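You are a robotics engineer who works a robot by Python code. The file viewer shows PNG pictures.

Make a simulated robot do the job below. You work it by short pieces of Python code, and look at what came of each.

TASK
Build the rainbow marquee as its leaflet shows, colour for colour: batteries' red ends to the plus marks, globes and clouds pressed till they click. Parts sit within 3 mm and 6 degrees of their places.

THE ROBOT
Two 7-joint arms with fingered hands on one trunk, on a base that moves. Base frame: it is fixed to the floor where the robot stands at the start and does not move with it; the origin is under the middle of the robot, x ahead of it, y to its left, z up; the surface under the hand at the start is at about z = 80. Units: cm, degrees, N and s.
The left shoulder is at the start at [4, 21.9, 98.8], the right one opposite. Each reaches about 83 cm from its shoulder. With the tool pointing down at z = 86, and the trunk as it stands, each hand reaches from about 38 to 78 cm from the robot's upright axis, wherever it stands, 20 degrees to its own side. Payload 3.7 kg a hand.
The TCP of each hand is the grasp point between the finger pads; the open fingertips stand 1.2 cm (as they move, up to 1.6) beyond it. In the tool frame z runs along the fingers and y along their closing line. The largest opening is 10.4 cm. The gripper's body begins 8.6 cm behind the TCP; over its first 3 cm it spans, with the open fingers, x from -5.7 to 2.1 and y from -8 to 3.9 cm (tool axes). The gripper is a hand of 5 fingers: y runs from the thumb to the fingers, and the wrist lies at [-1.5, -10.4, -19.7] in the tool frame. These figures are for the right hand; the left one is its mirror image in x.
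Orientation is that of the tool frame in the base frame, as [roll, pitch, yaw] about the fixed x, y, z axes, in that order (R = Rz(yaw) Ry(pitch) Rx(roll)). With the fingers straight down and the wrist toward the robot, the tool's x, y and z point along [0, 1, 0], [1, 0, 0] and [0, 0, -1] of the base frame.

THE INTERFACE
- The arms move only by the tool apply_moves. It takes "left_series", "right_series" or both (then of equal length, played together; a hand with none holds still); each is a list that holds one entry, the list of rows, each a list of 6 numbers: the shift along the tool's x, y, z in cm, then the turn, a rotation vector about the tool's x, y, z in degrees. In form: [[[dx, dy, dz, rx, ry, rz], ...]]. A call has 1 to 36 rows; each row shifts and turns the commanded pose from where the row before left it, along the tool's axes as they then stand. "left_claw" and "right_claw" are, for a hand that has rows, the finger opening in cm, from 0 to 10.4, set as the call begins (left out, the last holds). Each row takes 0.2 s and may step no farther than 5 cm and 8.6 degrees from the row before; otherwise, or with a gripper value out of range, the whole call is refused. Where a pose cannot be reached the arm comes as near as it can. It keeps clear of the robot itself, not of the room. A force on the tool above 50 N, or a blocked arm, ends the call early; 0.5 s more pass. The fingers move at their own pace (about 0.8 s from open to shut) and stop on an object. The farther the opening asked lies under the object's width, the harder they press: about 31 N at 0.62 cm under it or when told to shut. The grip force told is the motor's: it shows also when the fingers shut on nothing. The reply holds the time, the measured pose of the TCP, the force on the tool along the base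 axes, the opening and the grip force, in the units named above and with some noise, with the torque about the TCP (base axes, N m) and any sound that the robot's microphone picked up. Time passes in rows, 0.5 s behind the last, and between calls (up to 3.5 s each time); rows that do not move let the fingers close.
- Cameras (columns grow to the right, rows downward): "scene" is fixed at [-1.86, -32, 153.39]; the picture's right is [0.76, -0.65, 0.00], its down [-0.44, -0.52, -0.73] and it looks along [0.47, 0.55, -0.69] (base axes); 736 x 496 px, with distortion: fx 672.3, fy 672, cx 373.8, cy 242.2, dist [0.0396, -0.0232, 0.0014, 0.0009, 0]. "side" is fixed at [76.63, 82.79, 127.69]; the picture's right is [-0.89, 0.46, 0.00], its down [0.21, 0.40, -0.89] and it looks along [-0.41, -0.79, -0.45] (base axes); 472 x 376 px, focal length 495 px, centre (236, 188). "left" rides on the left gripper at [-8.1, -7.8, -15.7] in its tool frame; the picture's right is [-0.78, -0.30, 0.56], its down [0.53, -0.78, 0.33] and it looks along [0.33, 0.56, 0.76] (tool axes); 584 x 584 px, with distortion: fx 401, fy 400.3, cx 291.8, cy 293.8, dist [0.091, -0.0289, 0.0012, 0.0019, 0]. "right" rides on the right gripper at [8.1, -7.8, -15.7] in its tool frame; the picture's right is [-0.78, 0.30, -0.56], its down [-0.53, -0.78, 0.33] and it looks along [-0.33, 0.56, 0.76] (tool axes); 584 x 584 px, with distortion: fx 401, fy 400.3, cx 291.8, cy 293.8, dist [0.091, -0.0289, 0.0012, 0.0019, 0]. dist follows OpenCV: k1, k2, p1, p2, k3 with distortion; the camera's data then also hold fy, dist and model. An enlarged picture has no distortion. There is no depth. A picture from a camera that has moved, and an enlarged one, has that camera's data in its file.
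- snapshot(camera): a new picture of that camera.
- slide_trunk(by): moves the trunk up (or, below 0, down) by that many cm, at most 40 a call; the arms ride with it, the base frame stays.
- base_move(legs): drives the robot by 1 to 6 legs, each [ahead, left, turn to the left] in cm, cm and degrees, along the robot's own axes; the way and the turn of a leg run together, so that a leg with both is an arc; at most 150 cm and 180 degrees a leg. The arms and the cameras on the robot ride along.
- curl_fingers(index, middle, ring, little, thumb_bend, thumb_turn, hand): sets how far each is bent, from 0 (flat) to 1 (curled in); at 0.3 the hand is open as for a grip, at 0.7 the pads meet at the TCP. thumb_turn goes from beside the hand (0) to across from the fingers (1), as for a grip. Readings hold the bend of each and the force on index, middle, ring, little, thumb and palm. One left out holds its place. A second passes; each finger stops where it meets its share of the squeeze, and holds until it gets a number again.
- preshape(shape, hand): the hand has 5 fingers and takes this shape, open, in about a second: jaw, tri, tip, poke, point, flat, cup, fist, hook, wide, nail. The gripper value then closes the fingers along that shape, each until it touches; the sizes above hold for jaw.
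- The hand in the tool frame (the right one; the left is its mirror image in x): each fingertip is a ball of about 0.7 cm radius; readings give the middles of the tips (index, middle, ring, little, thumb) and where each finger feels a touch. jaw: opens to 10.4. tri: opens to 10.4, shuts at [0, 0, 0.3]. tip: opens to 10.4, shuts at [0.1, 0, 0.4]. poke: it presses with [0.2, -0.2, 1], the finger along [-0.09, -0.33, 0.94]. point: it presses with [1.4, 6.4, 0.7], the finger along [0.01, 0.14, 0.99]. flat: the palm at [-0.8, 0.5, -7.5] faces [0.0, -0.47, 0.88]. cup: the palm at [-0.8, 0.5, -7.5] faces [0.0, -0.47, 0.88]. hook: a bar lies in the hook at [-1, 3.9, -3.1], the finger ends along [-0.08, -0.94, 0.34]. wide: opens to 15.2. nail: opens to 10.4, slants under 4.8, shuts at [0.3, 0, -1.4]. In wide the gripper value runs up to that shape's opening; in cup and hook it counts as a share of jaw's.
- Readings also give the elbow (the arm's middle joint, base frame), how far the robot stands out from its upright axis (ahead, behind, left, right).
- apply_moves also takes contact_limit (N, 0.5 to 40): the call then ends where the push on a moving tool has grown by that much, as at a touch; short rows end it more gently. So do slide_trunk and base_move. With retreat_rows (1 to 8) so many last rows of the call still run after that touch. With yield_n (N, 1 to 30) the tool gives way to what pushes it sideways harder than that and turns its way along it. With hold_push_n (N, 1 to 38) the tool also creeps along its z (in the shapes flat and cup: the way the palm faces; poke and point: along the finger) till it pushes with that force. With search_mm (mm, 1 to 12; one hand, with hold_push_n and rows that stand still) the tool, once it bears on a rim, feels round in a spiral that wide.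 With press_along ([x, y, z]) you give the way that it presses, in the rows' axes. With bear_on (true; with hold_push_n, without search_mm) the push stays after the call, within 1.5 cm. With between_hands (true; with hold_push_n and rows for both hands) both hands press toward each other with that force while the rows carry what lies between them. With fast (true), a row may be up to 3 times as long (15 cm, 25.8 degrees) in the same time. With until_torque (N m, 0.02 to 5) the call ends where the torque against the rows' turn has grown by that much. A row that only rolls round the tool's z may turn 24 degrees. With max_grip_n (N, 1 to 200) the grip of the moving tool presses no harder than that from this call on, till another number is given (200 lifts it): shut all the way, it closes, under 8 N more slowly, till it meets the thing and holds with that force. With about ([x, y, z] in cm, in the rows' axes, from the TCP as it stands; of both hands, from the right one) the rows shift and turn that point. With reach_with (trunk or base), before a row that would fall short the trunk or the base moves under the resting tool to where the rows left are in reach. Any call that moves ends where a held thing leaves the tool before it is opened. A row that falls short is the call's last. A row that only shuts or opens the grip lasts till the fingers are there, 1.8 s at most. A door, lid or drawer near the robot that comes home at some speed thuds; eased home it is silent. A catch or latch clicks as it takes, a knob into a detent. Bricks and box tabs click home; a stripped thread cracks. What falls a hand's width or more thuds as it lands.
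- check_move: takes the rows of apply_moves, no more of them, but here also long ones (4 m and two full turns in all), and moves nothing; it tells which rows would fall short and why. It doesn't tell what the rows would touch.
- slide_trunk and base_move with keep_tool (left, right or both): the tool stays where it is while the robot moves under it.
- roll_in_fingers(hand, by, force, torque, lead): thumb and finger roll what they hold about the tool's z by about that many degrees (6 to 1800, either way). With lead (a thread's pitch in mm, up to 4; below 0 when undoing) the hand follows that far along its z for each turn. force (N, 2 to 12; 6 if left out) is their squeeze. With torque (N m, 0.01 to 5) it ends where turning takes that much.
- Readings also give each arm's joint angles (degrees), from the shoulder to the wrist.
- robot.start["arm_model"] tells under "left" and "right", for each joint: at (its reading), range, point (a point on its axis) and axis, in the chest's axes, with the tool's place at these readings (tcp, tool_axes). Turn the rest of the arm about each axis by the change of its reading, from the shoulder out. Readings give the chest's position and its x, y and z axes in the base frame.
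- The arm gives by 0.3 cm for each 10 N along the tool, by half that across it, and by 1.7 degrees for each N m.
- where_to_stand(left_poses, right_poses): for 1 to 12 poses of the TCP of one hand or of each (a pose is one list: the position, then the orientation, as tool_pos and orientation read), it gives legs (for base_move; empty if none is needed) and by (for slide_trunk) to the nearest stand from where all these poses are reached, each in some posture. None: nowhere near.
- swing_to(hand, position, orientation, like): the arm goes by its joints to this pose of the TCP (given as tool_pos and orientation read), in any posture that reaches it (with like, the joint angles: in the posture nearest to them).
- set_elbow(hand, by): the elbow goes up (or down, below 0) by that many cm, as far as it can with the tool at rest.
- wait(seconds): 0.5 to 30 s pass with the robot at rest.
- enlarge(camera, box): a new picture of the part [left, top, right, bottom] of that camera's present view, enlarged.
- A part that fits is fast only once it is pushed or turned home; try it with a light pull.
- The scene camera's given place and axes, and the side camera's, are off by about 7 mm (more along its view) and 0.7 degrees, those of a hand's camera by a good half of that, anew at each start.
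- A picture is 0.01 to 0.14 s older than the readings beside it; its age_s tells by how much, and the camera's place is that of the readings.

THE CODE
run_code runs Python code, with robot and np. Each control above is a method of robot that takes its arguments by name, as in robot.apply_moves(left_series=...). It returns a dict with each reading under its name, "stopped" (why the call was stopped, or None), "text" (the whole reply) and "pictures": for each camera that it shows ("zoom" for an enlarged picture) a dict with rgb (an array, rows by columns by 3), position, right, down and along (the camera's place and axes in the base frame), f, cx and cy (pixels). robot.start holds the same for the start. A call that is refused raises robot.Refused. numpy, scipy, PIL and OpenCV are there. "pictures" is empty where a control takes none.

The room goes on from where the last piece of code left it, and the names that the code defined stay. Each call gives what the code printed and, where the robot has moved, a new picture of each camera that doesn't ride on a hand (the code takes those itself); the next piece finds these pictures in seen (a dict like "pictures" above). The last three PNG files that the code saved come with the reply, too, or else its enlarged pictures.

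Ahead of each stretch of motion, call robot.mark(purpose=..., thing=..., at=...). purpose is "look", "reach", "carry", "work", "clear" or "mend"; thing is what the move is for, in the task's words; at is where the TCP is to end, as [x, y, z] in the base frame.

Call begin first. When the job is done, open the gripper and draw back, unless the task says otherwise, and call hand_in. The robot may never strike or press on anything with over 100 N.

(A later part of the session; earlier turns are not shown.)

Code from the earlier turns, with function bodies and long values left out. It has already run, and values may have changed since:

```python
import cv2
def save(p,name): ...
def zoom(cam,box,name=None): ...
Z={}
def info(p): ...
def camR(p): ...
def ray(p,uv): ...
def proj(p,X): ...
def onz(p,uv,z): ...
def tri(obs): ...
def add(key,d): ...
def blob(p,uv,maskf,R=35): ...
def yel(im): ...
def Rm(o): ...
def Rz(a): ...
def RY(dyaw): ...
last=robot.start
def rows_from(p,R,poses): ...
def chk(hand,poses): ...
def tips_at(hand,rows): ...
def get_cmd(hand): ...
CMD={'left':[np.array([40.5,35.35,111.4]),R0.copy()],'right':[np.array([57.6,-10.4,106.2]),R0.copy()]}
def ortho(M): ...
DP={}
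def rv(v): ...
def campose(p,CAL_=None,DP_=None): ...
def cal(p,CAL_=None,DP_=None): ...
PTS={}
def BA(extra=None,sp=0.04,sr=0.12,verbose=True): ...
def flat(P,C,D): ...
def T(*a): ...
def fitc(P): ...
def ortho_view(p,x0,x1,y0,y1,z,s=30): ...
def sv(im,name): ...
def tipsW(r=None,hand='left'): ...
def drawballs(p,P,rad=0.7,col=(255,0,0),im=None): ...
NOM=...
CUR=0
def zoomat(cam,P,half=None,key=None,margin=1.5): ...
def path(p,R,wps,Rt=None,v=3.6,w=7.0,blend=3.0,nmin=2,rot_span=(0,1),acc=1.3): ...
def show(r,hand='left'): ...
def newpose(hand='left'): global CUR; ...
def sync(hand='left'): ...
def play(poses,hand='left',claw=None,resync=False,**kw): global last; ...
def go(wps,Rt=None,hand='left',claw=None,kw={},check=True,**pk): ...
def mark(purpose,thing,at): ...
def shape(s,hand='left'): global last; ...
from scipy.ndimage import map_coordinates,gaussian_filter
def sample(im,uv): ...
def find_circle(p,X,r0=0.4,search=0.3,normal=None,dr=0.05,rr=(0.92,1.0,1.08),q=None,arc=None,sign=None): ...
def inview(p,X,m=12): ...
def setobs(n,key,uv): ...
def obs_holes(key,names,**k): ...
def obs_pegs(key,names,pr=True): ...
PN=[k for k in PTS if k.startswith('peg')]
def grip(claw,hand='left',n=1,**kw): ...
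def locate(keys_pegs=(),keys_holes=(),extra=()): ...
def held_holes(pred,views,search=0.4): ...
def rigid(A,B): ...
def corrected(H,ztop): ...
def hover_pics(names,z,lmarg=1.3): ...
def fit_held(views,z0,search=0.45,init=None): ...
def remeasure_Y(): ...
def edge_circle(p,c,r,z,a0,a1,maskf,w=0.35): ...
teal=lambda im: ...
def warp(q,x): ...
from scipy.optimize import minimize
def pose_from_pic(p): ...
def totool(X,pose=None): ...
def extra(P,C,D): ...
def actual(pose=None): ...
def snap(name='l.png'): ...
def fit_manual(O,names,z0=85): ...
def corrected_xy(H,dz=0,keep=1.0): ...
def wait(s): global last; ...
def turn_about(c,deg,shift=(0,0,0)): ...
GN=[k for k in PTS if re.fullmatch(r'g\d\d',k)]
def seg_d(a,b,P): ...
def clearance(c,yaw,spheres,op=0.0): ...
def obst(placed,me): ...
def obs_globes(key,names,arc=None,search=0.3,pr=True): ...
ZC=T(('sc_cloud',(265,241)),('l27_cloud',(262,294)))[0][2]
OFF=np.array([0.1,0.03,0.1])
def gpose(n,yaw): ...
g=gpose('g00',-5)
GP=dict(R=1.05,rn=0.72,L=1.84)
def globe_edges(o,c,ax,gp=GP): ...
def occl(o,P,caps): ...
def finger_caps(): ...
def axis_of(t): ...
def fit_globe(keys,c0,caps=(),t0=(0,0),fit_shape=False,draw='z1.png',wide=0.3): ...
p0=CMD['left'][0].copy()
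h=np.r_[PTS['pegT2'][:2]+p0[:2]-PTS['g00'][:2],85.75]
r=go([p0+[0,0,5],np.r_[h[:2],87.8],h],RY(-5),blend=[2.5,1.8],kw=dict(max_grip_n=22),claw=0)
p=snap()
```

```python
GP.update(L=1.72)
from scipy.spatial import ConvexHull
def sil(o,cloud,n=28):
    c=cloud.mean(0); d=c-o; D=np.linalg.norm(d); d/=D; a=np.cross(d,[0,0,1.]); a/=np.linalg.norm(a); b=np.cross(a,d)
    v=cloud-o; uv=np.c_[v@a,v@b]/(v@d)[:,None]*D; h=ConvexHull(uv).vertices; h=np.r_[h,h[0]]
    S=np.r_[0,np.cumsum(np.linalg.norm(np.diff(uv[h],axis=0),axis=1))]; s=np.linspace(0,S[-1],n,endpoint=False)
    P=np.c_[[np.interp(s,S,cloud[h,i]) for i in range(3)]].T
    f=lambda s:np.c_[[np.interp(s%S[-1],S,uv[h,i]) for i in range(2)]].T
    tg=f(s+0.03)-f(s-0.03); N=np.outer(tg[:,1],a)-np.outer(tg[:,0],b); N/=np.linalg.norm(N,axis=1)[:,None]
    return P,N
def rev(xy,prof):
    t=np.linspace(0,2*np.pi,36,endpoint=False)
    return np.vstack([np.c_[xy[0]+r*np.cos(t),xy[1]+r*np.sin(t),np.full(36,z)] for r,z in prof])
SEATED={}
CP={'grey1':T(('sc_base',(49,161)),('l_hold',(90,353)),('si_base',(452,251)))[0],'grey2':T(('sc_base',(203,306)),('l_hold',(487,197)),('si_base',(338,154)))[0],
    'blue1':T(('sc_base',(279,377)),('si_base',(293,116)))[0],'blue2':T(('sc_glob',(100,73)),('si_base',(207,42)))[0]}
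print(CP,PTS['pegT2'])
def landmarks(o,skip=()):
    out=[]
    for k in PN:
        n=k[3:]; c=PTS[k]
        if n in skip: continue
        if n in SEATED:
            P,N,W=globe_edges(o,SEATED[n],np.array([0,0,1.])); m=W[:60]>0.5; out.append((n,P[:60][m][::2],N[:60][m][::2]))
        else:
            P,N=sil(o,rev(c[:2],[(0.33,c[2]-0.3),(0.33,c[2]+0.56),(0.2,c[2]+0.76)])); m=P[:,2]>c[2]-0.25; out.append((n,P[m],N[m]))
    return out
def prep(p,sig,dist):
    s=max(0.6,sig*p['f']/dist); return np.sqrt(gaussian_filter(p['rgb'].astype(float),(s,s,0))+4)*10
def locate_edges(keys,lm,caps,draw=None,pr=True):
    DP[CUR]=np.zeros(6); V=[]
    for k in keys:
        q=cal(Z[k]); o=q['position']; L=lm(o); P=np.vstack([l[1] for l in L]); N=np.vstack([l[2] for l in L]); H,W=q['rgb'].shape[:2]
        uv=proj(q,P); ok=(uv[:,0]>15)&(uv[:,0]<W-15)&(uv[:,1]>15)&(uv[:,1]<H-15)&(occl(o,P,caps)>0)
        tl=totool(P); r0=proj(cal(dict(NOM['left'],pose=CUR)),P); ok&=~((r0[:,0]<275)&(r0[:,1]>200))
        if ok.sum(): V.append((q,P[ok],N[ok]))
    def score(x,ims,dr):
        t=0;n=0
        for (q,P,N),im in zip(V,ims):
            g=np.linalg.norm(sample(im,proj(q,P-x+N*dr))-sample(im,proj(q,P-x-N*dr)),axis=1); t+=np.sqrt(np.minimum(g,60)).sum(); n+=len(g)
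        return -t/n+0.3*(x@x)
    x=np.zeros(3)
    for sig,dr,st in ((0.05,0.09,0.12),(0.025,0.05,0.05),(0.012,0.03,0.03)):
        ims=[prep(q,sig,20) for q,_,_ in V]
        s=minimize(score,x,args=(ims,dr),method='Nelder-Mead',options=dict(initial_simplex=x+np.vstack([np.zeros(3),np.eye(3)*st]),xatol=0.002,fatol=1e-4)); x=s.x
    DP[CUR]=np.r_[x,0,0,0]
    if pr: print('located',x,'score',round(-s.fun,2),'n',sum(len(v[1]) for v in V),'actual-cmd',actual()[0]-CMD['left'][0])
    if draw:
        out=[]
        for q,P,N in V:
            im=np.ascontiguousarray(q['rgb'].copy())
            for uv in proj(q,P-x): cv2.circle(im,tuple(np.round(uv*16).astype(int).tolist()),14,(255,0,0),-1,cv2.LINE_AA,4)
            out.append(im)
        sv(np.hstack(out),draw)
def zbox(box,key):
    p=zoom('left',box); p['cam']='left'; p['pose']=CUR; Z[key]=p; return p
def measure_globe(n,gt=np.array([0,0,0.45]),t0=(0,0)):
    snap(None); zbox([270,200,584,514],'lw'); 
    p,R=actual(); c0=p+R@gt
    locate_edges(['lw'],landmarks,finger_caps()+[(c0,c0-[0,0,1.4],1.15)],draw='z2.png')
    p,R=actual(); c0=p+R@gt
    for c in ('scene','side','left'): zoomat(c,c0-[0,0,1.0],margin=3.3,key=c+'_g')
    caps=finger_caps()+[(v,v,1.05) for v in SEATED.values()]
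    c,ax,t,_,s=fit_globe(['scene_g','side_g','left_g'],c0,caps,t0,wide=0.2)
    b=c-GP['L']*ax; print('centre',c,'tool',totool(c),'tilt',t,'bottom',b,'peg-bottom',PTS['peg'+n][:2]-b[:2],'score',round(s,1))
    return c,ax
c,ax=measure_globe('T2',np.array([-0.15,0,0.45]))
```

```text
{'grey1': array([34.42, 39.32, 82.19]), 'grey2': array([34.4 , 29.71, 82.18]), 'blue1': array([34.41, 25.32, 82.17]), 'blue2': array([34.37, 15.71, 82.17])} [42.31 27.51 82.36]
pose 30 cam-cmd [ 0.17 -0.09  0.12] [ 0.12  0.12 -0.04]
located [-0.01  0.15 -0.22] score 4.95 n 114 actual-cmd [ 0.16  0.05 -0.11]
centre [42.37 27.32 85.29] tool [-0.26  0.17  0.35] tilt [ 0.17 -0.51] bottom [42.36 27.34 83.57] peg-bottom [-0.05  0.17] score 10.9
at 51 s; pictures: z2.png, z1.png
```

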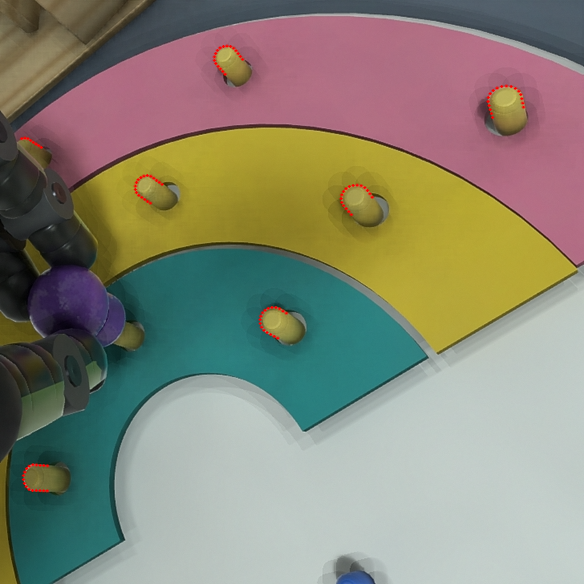

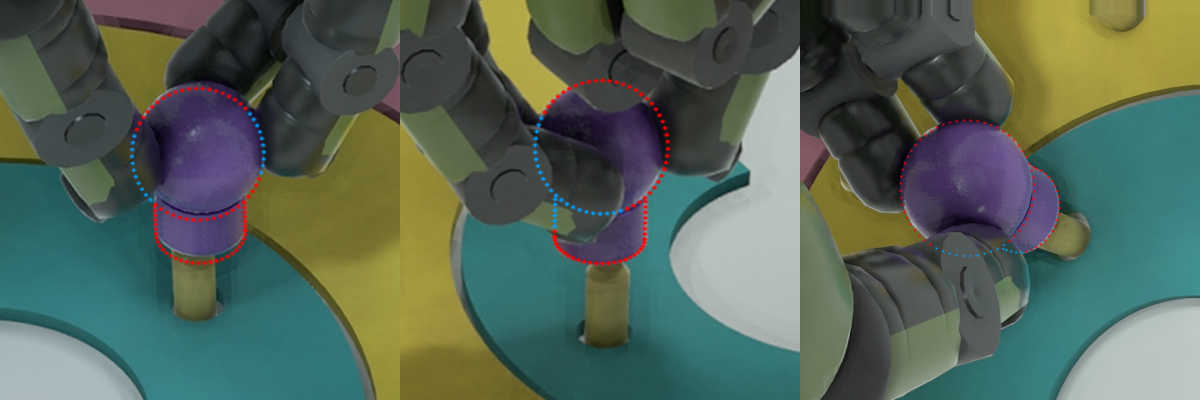

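```python
PG=[0.33,0.56,0.2,0.76]
views=[('l4_peg',['P4','P5','Y3','Y4']),('sc_base',['P3','P4','P5','Y3','Y4','T2','T3']),('si_base',['P1','P2','Y1','T1'])]
ims={k:prep(Z[k],0.012,20 if k[0]=='l' else 90) for k,_ in views}
def sc(x):
    t=0
    for k,ns in views:
        q=cal(Z[k])
        for n in ns:
            c=PTS['peg'+n]; P,N=sil(q['position'],rev(c[:2],[(x[0],c[2]-0.3),(x[0],c[2]+x[1]),(x[2],c[2]+x[3])]),60); m=P[:,2]>c[2]-0.25; P,N=P[m],N[m]
            t+=np.sqrt(np.linalg.norm(sample(ims[k],proj(q,P+N*0.03))-sample(ims[k],proj(q,P-N*0.03)),axis=1)).mean()
    return -t
s=minimize(sc,PG,method='Nelder-Mead',options=dict(initial_simplex=np.array(PG)+np.vstack([np.zeros(4),np.eye(4)*0.04]))); print(s.x,s.fun,sc(PG)); PG=s.x
p=zoomat('left',PTS['pegT3'],margin=1.5); sv(p['rgb'],'z3.png')
p=zoomat('side',PTS['pegP1'],margin=1.5); sv(p['rgb'],'z2.png')
```

```text
[0.34 0.6  0.27 0.79] -74.90673626206575 -65.90366332829798
at 51 s; pictures: z3.png, z2.png
```

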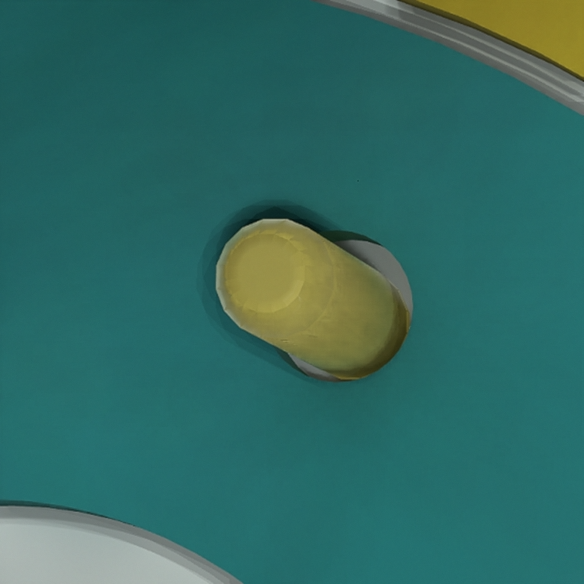

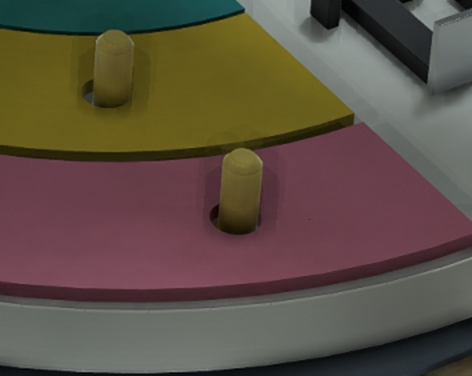

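```python
def pegprof(c,x): return [(x[0],c[2]-0.3),(x[0],c[2]+x[1]),(x[0]-0.04,c[2]+x[2]),(0.2,c[2]+x[3])]
def sc(x):
    t=0
    for k,ns in views:
        q=cal(Z[k])
        for n in ns:
            c=PTS['peg'+n]; P,N=sil(q['position'],rev(c[:2],pegprof(c,x)),60); m=P[:,2]>c[2]-0.25; P,N=P[m],N[m]
            t+=np.sqrt(np.linalg.norm(sample(ims[k],proj(q,P+N*0.03))-sample(ims[k],proj(q,P-N*0.03)),axis=1)).mean()
    return -t
PG=np.array([0.34,0.58,0.72,0.83])
s=minimize(sc,PG,method='Nelder-Mead',options=dict(initial_simplex=np.array(PG)+np.vstack([np.zeros(4),np.eye(4)*0.03]))); print(s.x,s.fun); PG=s.x
def landmarks(o,skip=()):
    out=[]
    for k in PN:
        n=k[3:]; c=PTS[k]
        if n in skip: continue
        if n in SEATED:
            P,N,W=globe_edges(o,SEATED[n],np.array([0,0,1.])); m=W[:60]>0.5; out.append((n,P[:60][m][::2],N[:60][m][::2]))
        else:
            P,N=sil(o,rev(c[:2],pegprof(c,PG)),36); m=P[:,2]>c[2]-0.25; out.append((n,P[m],N[m]))
    return out
c,ax=measure_globe('T2',np.array([-0.2,0,0.4]))
print(fit_globe(['scene_g','side_g'],c,finger_caps(),draw=None,wide=0.15))
```

```text
[0.34 0.57 0.73 0.87] -74.65424746771448
pose 30 cam-cmd [ 0.17 -0.09  0.12] [ 0.12  0.12 -0.04]
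located [-0.01  0.15 -0.13] score 5.0 n 151 actual-cmd [ 0.16  0.06 -0.01]
centre [42.44 27.36 85.33] tool [-0.21  0.24  0.41] tilt [ 1.83 -0.03] bottom [42.39 27.37 83.61] peg-bottom [-0.08  0.14] score 12.0
(array([42.51, 27.41, 85.32]), array([0.06, 0.02, 1.  ]), array([3.38, 1.31]), array([], dtype=float64), np.float64(7.890742006042712))
at 51 s; pictures: z2.png, z1.png
```

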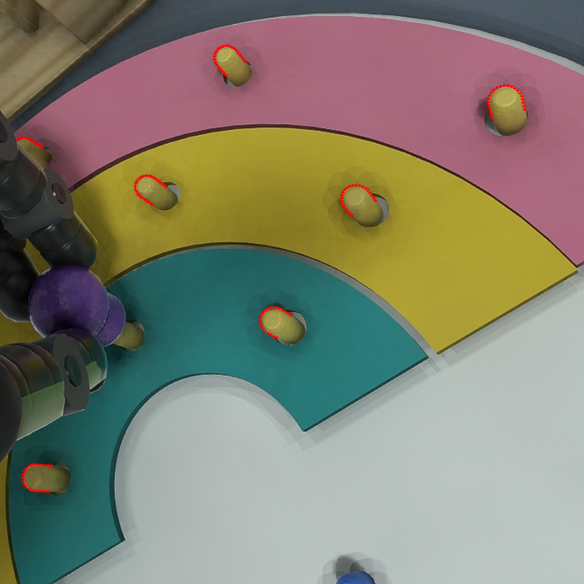

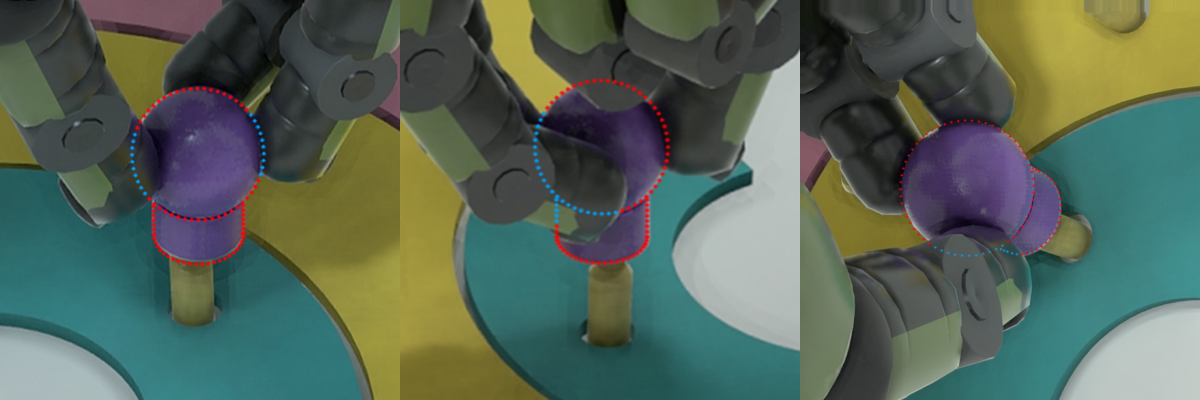

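```python
b=c-GP['L']*ax; p0,Q0=CMD['left']; p1=p0+np.r_[PTS['pegT2'][:2]-b[:2],0]
mark('work','purple globe',p1-[0,0,1.7])
r=play([(p1-[0,0,d],Q0) for d in (0.1,0.4,0.75,1.1,1.4,1.7)],contact_limit=8)
print(np.array(r['left_fingertips'])[[0,1,4]].tolist(),r['left_finger forces'],r.get('left_touch'))
c,ax=measure_globe('T2',np.array([-0.2,0.2,0.4]))
```

```text
t 52.2 stop None | cmd [41.99 27.68 84.05] meas [42.01, 27.64, 84.28] [-179.8, 0.0, 85.0] F [0.6, -0.2, 0.6] w 0.95 grip 18.3
    ["left joints allow a turn about the tool's z of: [210.0, -120.0]"]
[[-1.03, 1.32, 0.43], [0.77, 1.05, 0.29], [0.08, -1.2, 0.31]] [12.5, 9.1, 0.1, 0.0, 16.6, 0.0] [[-0.77, 1.05, 0.44], [0.48, 0.69, 0.53], None, None, [-0.08, -0.94, 0.36]]
pose 31 cam-cmd [-0.06  0.07  0.32] [ 0.13  0.1  -0.01]
located [ 0.14 -0.01 -0.15] score 4.86 n 118 actual-cmd [0.08 0.07 0.17]
centre [42.26 27.5  83.83] tool [-0.24  0.21  0.39] tilt [1.31 0.76] bottom [42.22 27.47 82.11] peg-bottom [0.09 0.03] score 10.2
at 52 s; pictures: scene, side, z2.png, z1.png
```

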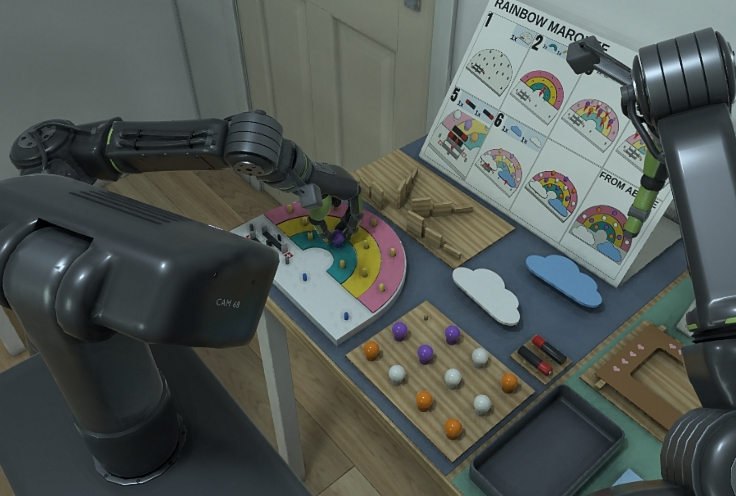

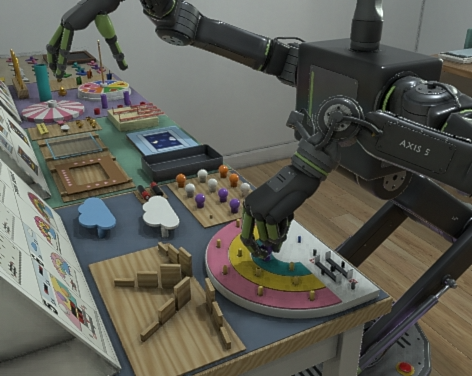

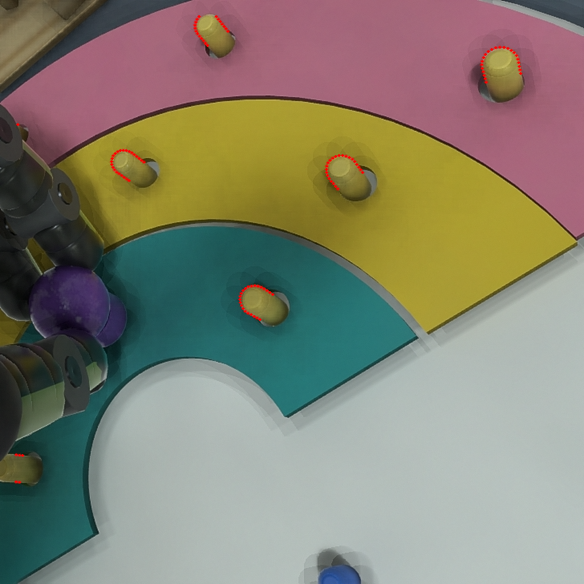

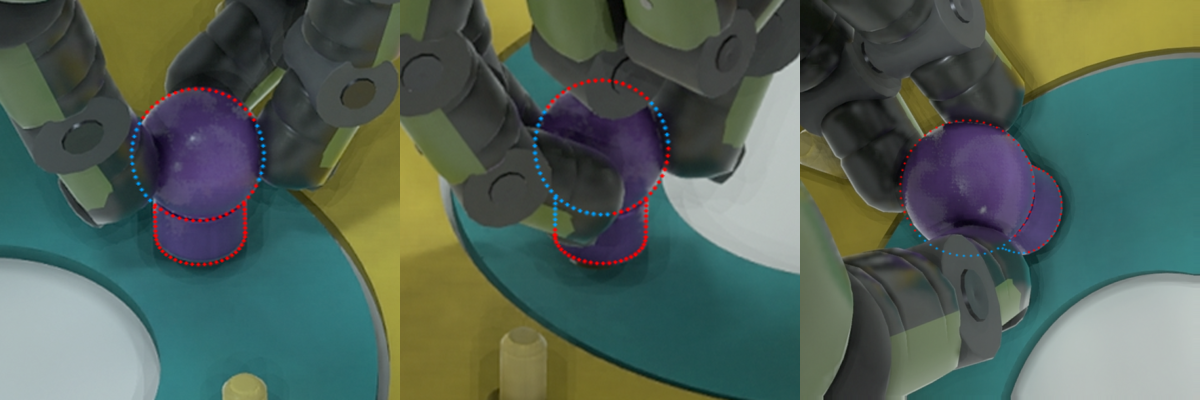

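```python
p0,Q0=CMD['left']; p1=p0+[0.04,0.0,0]
r=play([(p1-[0,0,d],Q0) for d in (0.2,0.4,0.6,0.8)],contact_limit=12)
print(np.array(r['left_fingertips'])[[0,1,4]].tolist(),r['left_finger forces'],r.get('left_touch'))
print(r['text'][-400:])
c,ax=measure_globe('T2',np.array([-0.2,0.2,0.3]))
```

```text
t 53.8 stop stopped in row 4 (left hand): the force on the tool changed by as much as was asked; the commanded pose now lies on the row's line, as far along as the tool got | cmd [42.02 27.68 83.8 ] meas [42.04, 27.75, 84.01] [179.9, 0.0, 85.1] F [-0.1, -1.1, 2.9] w 0.89 grip 21.9
    ["left joints allow a turn about the tool's z of: [210.0, -120.0]", 'heard: snap', "stopped in row 4 (left hand): the force on the tool changed by as much as was asked; the commanded pose now lies on the row's line, as far along as the tool got"]
[[-1.03, 1.32, 0.43], [0.81, 0.99, 0.39], [-0.04, -1.38, 0.3]] [15.7, 11.1, 0.0, 0.1, 20.8, 0.0] [[-0.88, 0.97, 0.39], [0.52, 0.68, 0.52], None, None, [-0.11, -0.87, 0.34]]
left (down, up): [-22.2, 24.9]
robot x, y, heading: [-0.32, -0.35, 0.2]
stands out: [65.3, 42.9, 59.3, 39.0]
chest position: [0.05, 0.11, 98.52]
chest axes: [[1.0, 0.0001, -0.0009], [-0.0001, 1.0, -0.001], [0.0009, 0.001, 1.0]]
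heard: snap
stopped in row 4 (left hand): the force on the tool changed by as much as was asked; the commanded pose now lies on the row's line, as far along as the tool got
pose 32 cam-cmd [0.07 0.04 0.29] [ 0.03 -0.25 -0.03]
located [ 0.02  0.1  -0.14] score 4.8 n 113 actual-cmd [0.09 0.14 0.15]
centre [42.27 27.52 83.6 ] tool [-0.27  0.18  0.35] tilt [-1.09  0.78] bottom [42.3  27.5  81.88] peg-bottom [0.01 0.01] score 9.7
at 54 s; pictures: scene, side, z2.png, z1.png
```

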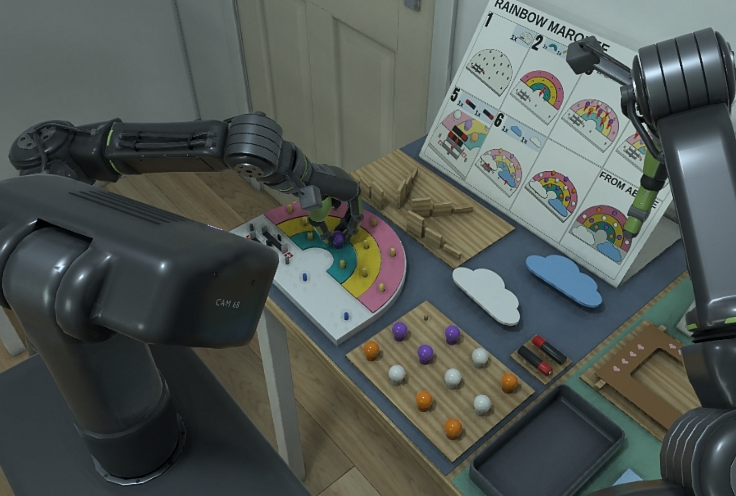

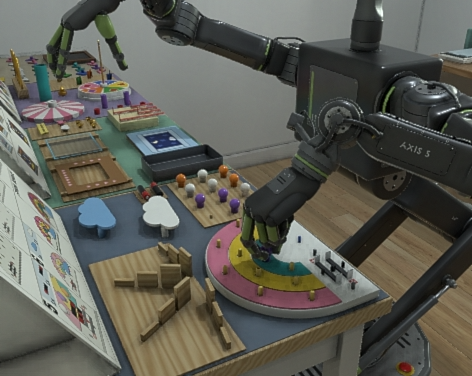

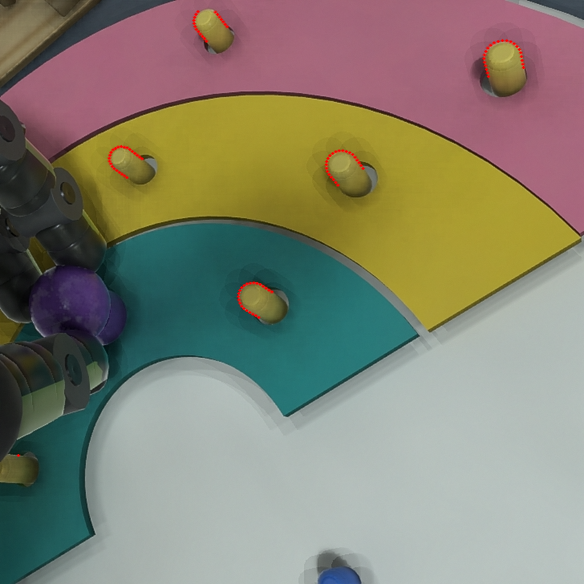

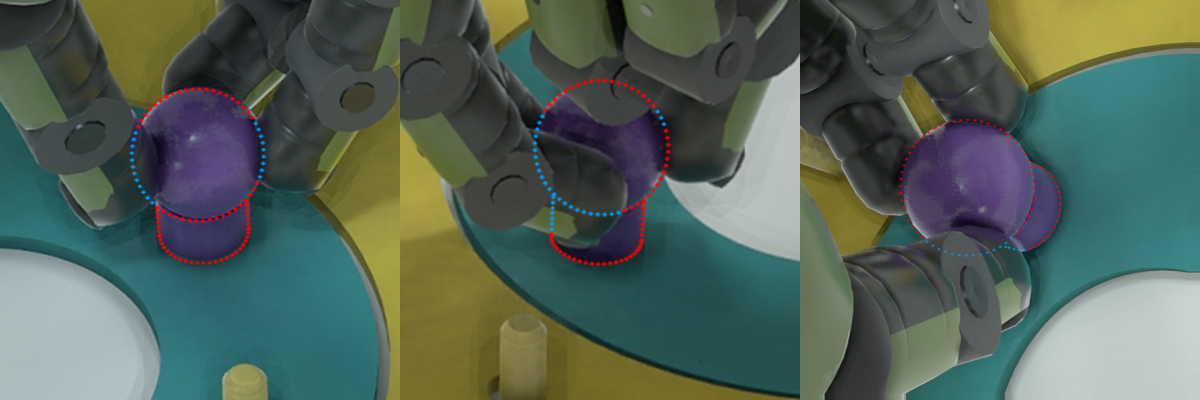

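```python
p0,Q0=CMD['left']
r=play([(p0+[0,0,d],Q0) for d in (0.15,0.3,0.36)],contact_limit=5)
c,ax=measure_globe('T2',np.array([-0.2,0.2,0.4]))
```

```text
t 54.7 stop None | cmd [42.02 27.68 84.16] meas [42.05, 27.7, 84.06] [-180.0, 0.0, 85.0] F [-0.9, 0.3, -0.2] w 0.9 grip 15.7
    ["left joints allow a turn about the tool's z of: [210.0, -120.0]"]
pose 33 cam-cmd [ 0.11  0.02 -0.05] [ 0.12 -0.05 -0.07]
located [-0.02  0.06 -0.11] score 4.75 n 115 actual-cmd [ 0.09  0.07 -0.15]
centre [42.27 27.52 83.61] tool [-0.22  0.18  0.4 ] tilt [-1.4   0.39] bottom [42.31 27.5  81.89] peg-bottom [-0.  0.] score 10.0
at 55 s; pictures: scene, side, z2.png, z1.png
```

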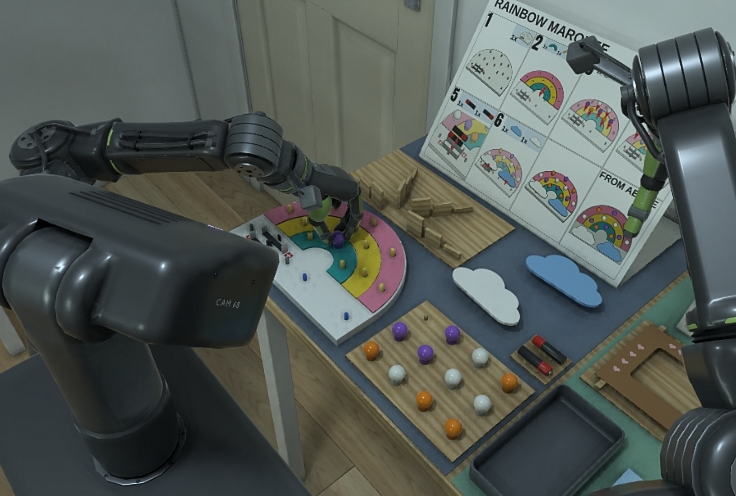

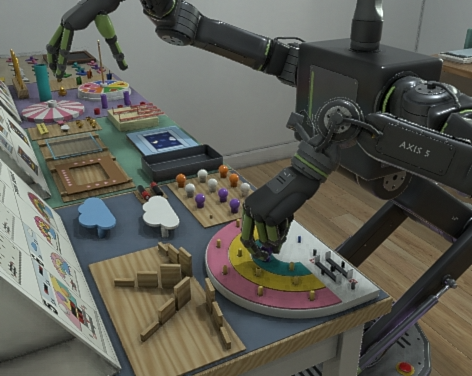

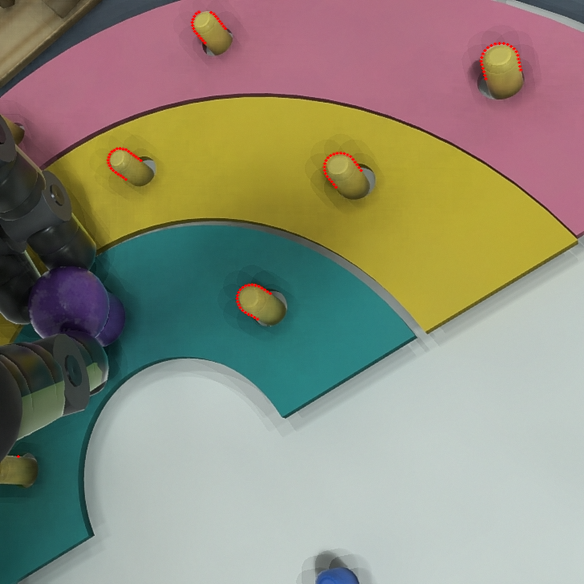

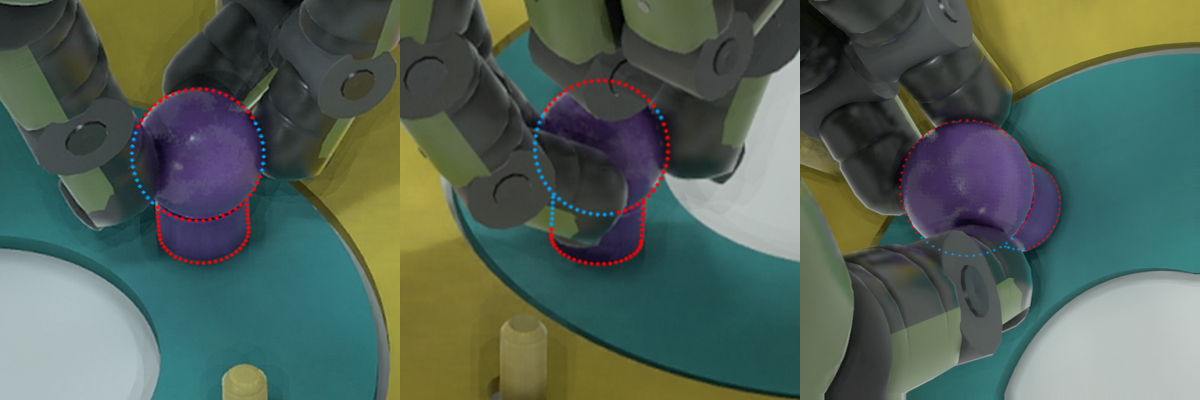

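```python
p0,Q0=CMD['left']
r=play([(p0+[0,0,d],Q0) for d in (0.1,0.2)],contact_limit=2.5)
c,ax=measure_globe('T2',np.array([-0.2,0.2,0.45]))
```

```text
t 55.7 stop stopped in row 2 (left hand): the force on the tool changed by as much as was asked; the commanded pose now lies on the row's line, as far along as the tool got | cmd [42.01 27.68 84.  ] meas [42.08, 27.78, 84.05] [179.9, -0.1, 85.1] F [1.1, 0.6, -0.9] w 0.93 grip 19.4
    ["left joints allow a turn about the tool's z of: [210.0, -120.0]", "stopped in row 2 (left hand): the force on the tool changed by as much as was asked; the commanded pose now lies on the row's line, as far along as the tool got"]
pose 34 cam-cmd [0.15 0.08 0.11] [ 0.17 -0.14  0.01]
located [-0.05  0.03 -0.12] score 4.8 n 116 actual-cmd [ 0.1   0.11 -0.01]
centre [42.28 27.52 83.56] tool [-0.25  0.19  0.44] tilt [-0.57  0.65] bottom [42.3  27.51 81.84] peg-bottom [0.01 0.  ] score 9.7
at 56 s; pictures: scene, side, z2.png, z1.png
```

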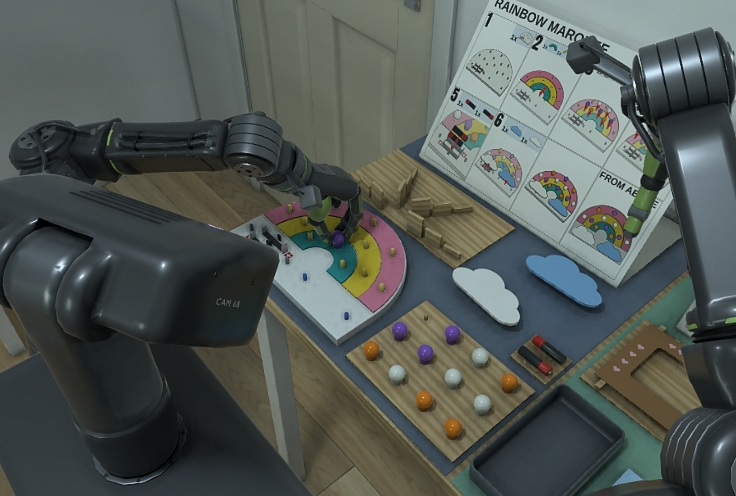

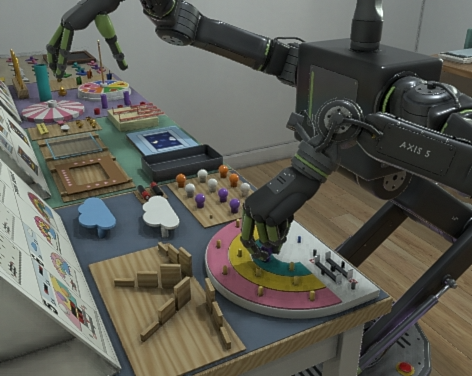

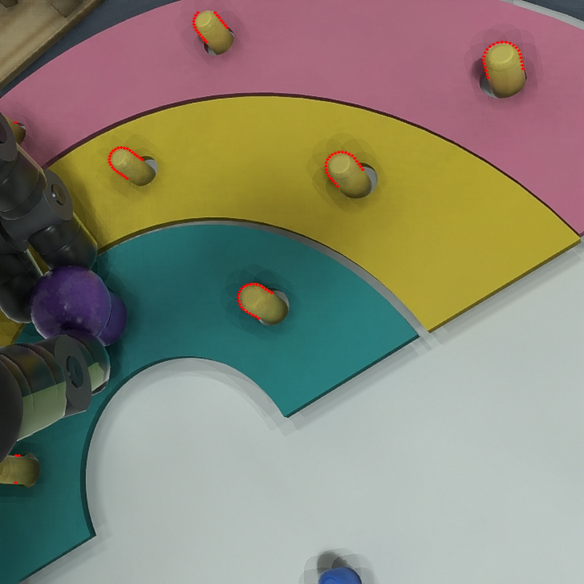

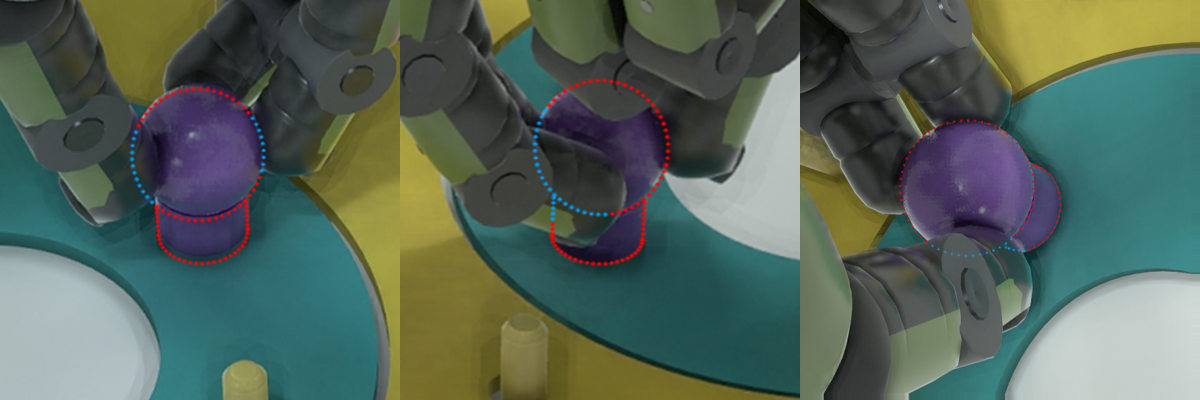

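```python
SEATED['T2']=np.r_[PTS['pegT2'][:2],83.62]
print('far batt tip',T(('l27_batt',(203,335)),('si_cloud',(304,127))))
print('tray corners',T(('l27_batt',(157,341)),('sc_batt',(289,92))),T(('l27_batt',(319,488)),('sc_batt',(122,226))))
for nm,uv in (('near',(368,327)),): print(onz(cal(Z['sc_batt']),uv,81.15))
sv(np.hstack([ortho_view(Z['sc_batt'],45,53,-10,-2,81.15,60),ortho_view(Z['l27_batt'],45,53,-10,-2,81.15,60)]),'z3.png')
LEFT=set(GN)-{'g00'}
def pick_options(n):
    ob=[np.r_[PTS[k],1.05] for k in LEFT if k!=n]
    return {y:round(float(clearance(PTS[n]+[0,0,0.0],y,ob,0.35)),2) for y in (-45,-30,-15,-10,-5,0,10)} if ob else None
print(pick_options('g03'))
```

```text
far batt tip (array([51.76, -3.01, 81.17]), [0.02, 0.02])
tray corners (array([53.23, -2.5 , 80.27]), [0.01, 0.01]) (array([47.57, -2.56, 80.37]), [0.01, 0.01])
[48.98 -7.94 81.15]
{-45: 1.72, -30: 1.11, -15: 0.65, -10: 0.55, -5: 0.49, 0: 0.47, 10: 0.56}
at 56 s; pictures: z3.png
```

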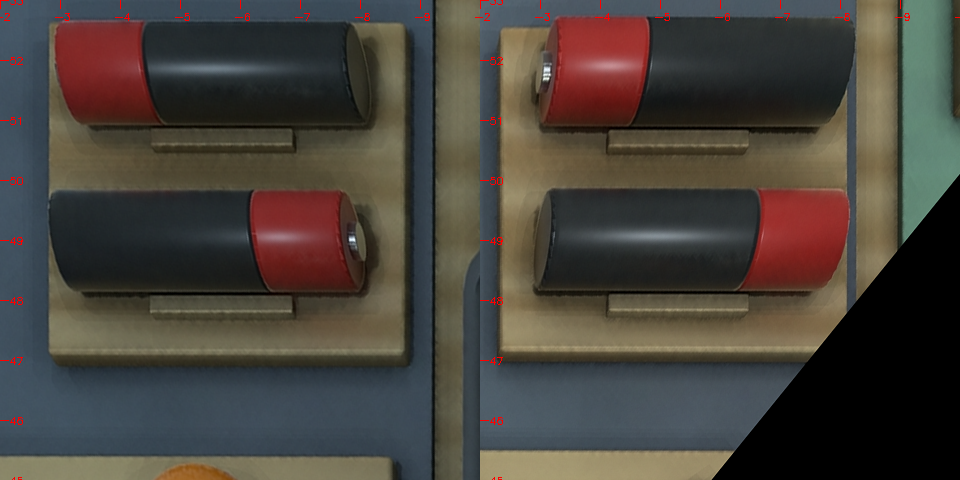

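```python
COL=dict(g00='purple',g01='purple',g02='white',g03='orange',g10='purple',g11='purple',g12='white',g13='white',g20='orange',g21='white',g22='orange',g23='orange')
def fit_globe_ms(keys,c0,caps,draw='z1.png'):
    best=None
    for d,t in (([0,0,0],(0,0)),([0.08,0.08,0.1],(3,2)),([-0.05,-0.05,0.15],(-3,0)),([0.1,-0.05,-0.08],(0,-3))):
        o=fit_globe(keys,(c0 if best is None else best[0])+d,caps,t,wide=0.2 if best is None else 0.1,draw=None)
        if best is None or o[4]>best[4]: best=o
    return best
def draw_globe(keys,c,ax,caps,name='z1.png'):
    out=[]
    for k in keys:
        q=cal(Z[k]); im=np.ascontiguousarray(np.clip((q['rgb']/255)**0.75*255,0,255).astype(np.uint8)); P,N,W=globe_edges(q['position'],c,ax); oc=occl(q['position'],P,caps)
        for uv,w,o_ in zip(proj(q,P),W,oc):
            if w>0: cv2.circle(im,tuple(np.round(uv*16).astype(int).tolist()),14,(255,0,0) if o_ else (0,160,255),-1,cv2.LINE_AA,4)
        cu=proj(q,c-[0,0,1])[0]; hw=int(3.2*q['f']/np.linalg.norm(c-q['position']))
        out.append(cv2.resize(cv2.getRectSubPix(im,(2*hw,2*hw),tuple(float(v) for v in cu)),(400,400),interpolation=cv2.INTER_AREA if hw>200 else cv2.INTER_CUBIC))
    sv(np.hstack(out),name)
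def measure_globe(n,gt=np.array([-0.15,0.1,0.42]),draw='z1.png'):
    snap(None); zbox([270,200,584,514],'lw'); 
    p,R=actual(); c0=p+R@gt
    locate_edges(['lw'],landmarks,finger_caps()+[(c0,c0-[0,0,1.4],1.15)],draw=None)
    p,R=actual(); c0=p+R@gt+[0,0,0.05]
    for c in ('scene','side','left'): zoomat(c,c0-[0,0,1.0],margin=3.3,key=c+'_g')
    caps=finger_caps()+[(v,v,1.05) for v in SEATED.values()]; keys=['scene_g','side_g','left_g']
    c,ax,t,_,s=fit_globe_ms(keys,c0,caps); draw_globe(keys,c,ax,caps,draw)
    b=c-GP['L']*ax; print('centre',c,'tool',totool(c),'tilt',t,'bottom',b,'peg-bottom',PTS['peg'+n][:2]-b[:2],'score',round(s,1))
    return c,ax
def release(thing,claw=2.9):
    mark('clear',thing,CMD['left'][0]+[0,0,4])
    r=play([tuple(CMD['left'])]*2,claw=claw)
    assert r['left_width']>claw-0.7, 'fingers not open'
GT=np.array([-0.2,0.2,0.4])
def fetch(gn,peg,ypick,yplace):
    thing=COL[gn]+' globe'; g=gpose(gn,ypick); p0=CMD['left'][0].copy()
    mark('reach',thing,g)
    r=go([np.r_[p0[:2],89.0],np.r_[g[:2],88.0],g],RY(ypick),blend=[2.6,2.8],rot_span=(0.12,0.85),v=4.0)
    assert not r['stopped'] and np.linalg.norm(r['left_ft_force'])<3
    r=grip(0,max_grip_n=8)
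    assert 0.7<r['left_width']<1.9 and min(r['left_finger forces'][0],r['left_finger forces'][1],r['left_finger forces'][4])>0.3,'bad grip'
    LEFT.discard(gn)
    h=np.r_[(PTS['peg'+peg]-RY(yplace)@GT-OFF)[:2],85.72]
    mark('carry',thing,h-[0,0,1.8])
    r=go([np.r_[g[:2],88.6],np.r_[h[:2],88.6],h],RY(yplace),blend=[3.0,1.6],rot_span=(0.15,0.85),kw=dict(max_grip_n=22),claw=0,v=4.0)
    print('   ',np.array(r['left_fingertips'])[[0,1,4]].tolist(),r['left_finger forces'])
    return measure_globe(peg)
def insert(gn,peg,c,ax):
    b=c-GP['L']*ax; p0,Q0=CMD['left']; d=np.r_[PTS['peg'+peg][:2]-(0.7*b+0.3*c)[:2],0]; p1=p0+d
    D=b[2]-81.9
    mark('work',COL[gn]+' globe',p1-[0,0,D+0.2])
    ds=[0.08,0.38,0.75,1.15]+list(np.arange(D-0.15,D+0.85,0.22))
    r=play([(p1-[0,0,x],Q0) for x in ds],contact_limit=12)
    ok='snap' in r['text']; print('SNAP' if ok else 'NO SNAP',r['left_finger forces'])
    c,ax=measure_globe(peg,np.array([-0.2,0.15,0.33]),draw='z2.png')
    if ok and abs(c[2]-83.62)<0.12: SEATED[peg]=np.r_[PTS['peg'+peg][:2],83.62]; return True
    return False
release('purple globe')
c,ax=fetch('g03','T1',-10,-10)
```

```text
t 57.2 stop None | cmd [42.01 27.68 84.  ] meas [42.01, 27.53, 83.99] [-180.0, 0.0, 85.1] F [-0.5, 0.0, -0.3] w 2.84 grip 0.0
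    ["left joints allow a turn about the tool's z of: [210.0, -120.0]"]
t 61.0 stop None | cmd [43.14 -5.76 82.61] meas [43.16, -5.79, 82.46] [-179.9, 0.0, 80.1] F [0.8, 0.0, 0.4] w 2.83 grip 0.0
    ["left joints allow a turn about the tool's z of: [170.0, -120.0]"]
t 62.1 stop None | cmd [43.14 -5.76 82.61] meas [43.15, -5.8, 82.46] [-179.9, 0.0, 80.1] F [-0.2, 0.1, 0.0] w 1.19 grip 5.8
    ["left joints allow a turn about the tool's z of: [170.0, -120.0]"]
   tips [[-0.9, 1.08, 0.36], [0.74, 1.24, 0.43], [0.01, -1.77, 0.32]] [3.0, 2.3, 0.0, 0.1, 5.3, 0.0]
t 66.2 stop None | cmd [39.75 31.7  85.72] meas [40.0, 31.7, 86.07] [-179.9, 0.1, 80.1] F [0.1, -0.2, 0.1] w 0.91 grip 15.8
    ["left joints allow a turn about the tool's z of: [200.0, -140.0]"]
    [[-0.93, 1.15, 0.47], [0.88, 1.09, 0.48], [-0.12, -1.44, 0.28]] [10.3, 6.8, 0.1, 0.0, 15.4, 0.0]
pose 38 cam-cmd [0.34 0.1  0.38] [ 0.01 -0.06 -0.02]
located [-0.05  0.09 -0.05] score 4.77 n 128 actual-cmd [0.29 0.19 0.33]
centre [40.17 31.87 85.7 ] tool [0.   0.14 0.36] tilt [ 1.04 -1.55] bottom [40.14 31.92 83.98] peg-bottom [-0.13 -0.42] score 11.1
at 66 s; pictures: scene, side, z1.png
```

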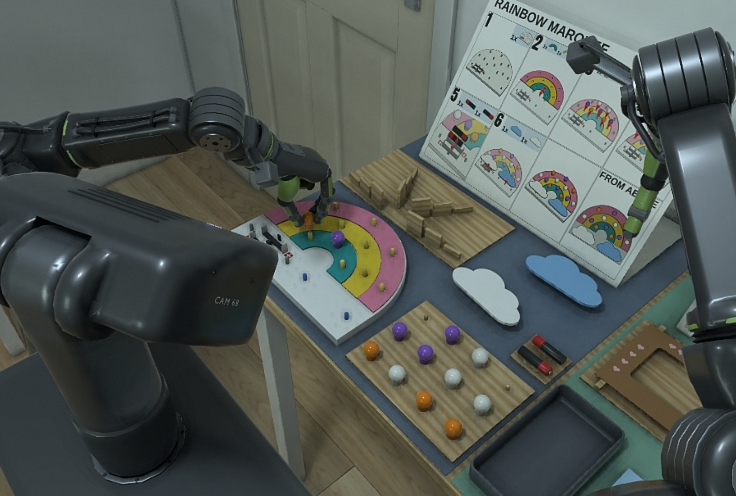

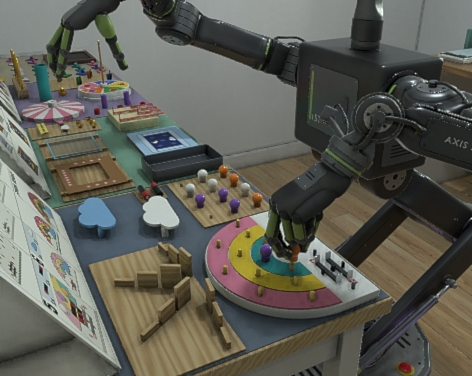

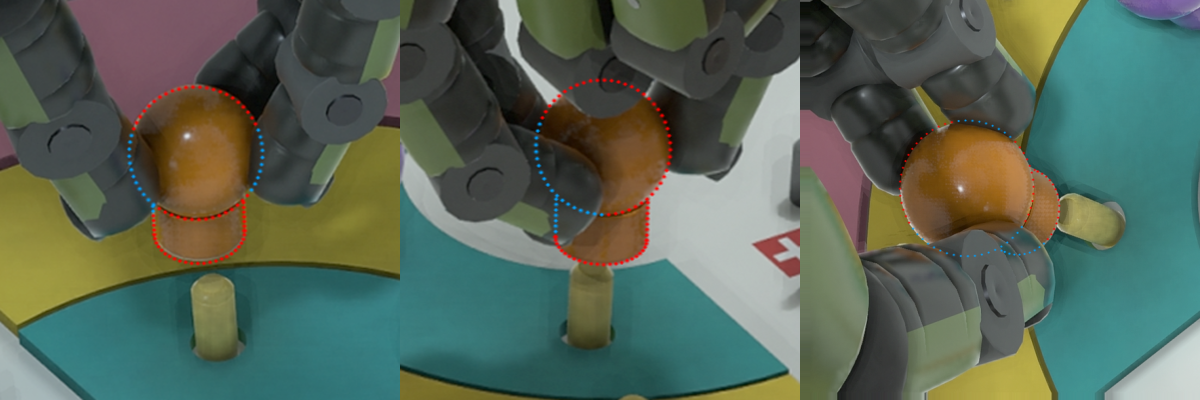

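```python
def approach(peg,c,ax,zb=83.48):
    b=c-GP['L']*ax; p0,Q0=CMD['left']; d=np.r_[PTS['peg'+peg][:2]-(0.7*b+0.3*c)[:2],min(0,zb-b[2])]
    gt=totool(c)
    play([(p0+d*[0.8,0.8,0.45],Q0),(p0+d,Q0)])
    return measure_globe(peg,gt)
def err(peg,c,ax):
    b=c-GP['L']*ax; return np.linalg.norm(PTS['peg'+peg][:2]-(0.7*b+0.3*c)[:2])
c,ax=approach('T1',c,ax)
if err('T1',c,ax)<0.25: print(insert('g03','T1',c,ax))
```

```text
t 67.0 stop None | cmd [39.61 31.3  85.22] meas [39.8, 31.16, 85.36] [-179.9, 0.1, 80.1] F [0.0, 0.4, -0.6] w 0.97 grip 15.8
    ["left joints allow a turn about the tool's z of: [200.0, -130.0]"]
pose 39 cam-cmd [0.23 0.09 0.19] [-0.08 -0.07  0.  ]
located [-0.09 -0.09 -0.01] score 4.77 n 113 actual-cmd [0.14 0.   0.18]
centre [39.9  31.31 85.05] tool [0.03 0.14 0.36] tilt [ 0.13 -1.55] bottom [39.89 31.35 83.33] peg-bottom [0.12 0.15] score 11.6
t 69.3 stop None | cmd [39.73 31.46 83.07] meas [39.87, 31.44, 83.69] [179.6, 0.1, 80.2] F [-3.4, 0.1, 11.1] w 0.93 grip 22.3
    ["left joints allow a turn about the tool's z of: [210.0, -130.0]", 'heard: snap']
SNAP [11.5, 8.8, 0.1, 0.0, 23.6, 0.0]
pose 40 cam-cmd [ 0.14 -0.06  0.85] [-0.02 -0.55  0.05]
located [ 0.01  0.01 -0.12] score 5.17 n 78 actual-cmd [ 0.16 -0.04  0.73]
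centre [40.   31.51 83.59] tool [0.11 0.1  0.21] tilt [-0.21  0.71] bottom [40.01 31.49 81.87] peg-bottom [0.   0.01] score 10.0
True
at 69 s; pictures: scene, side, z1.png, z2.png
```

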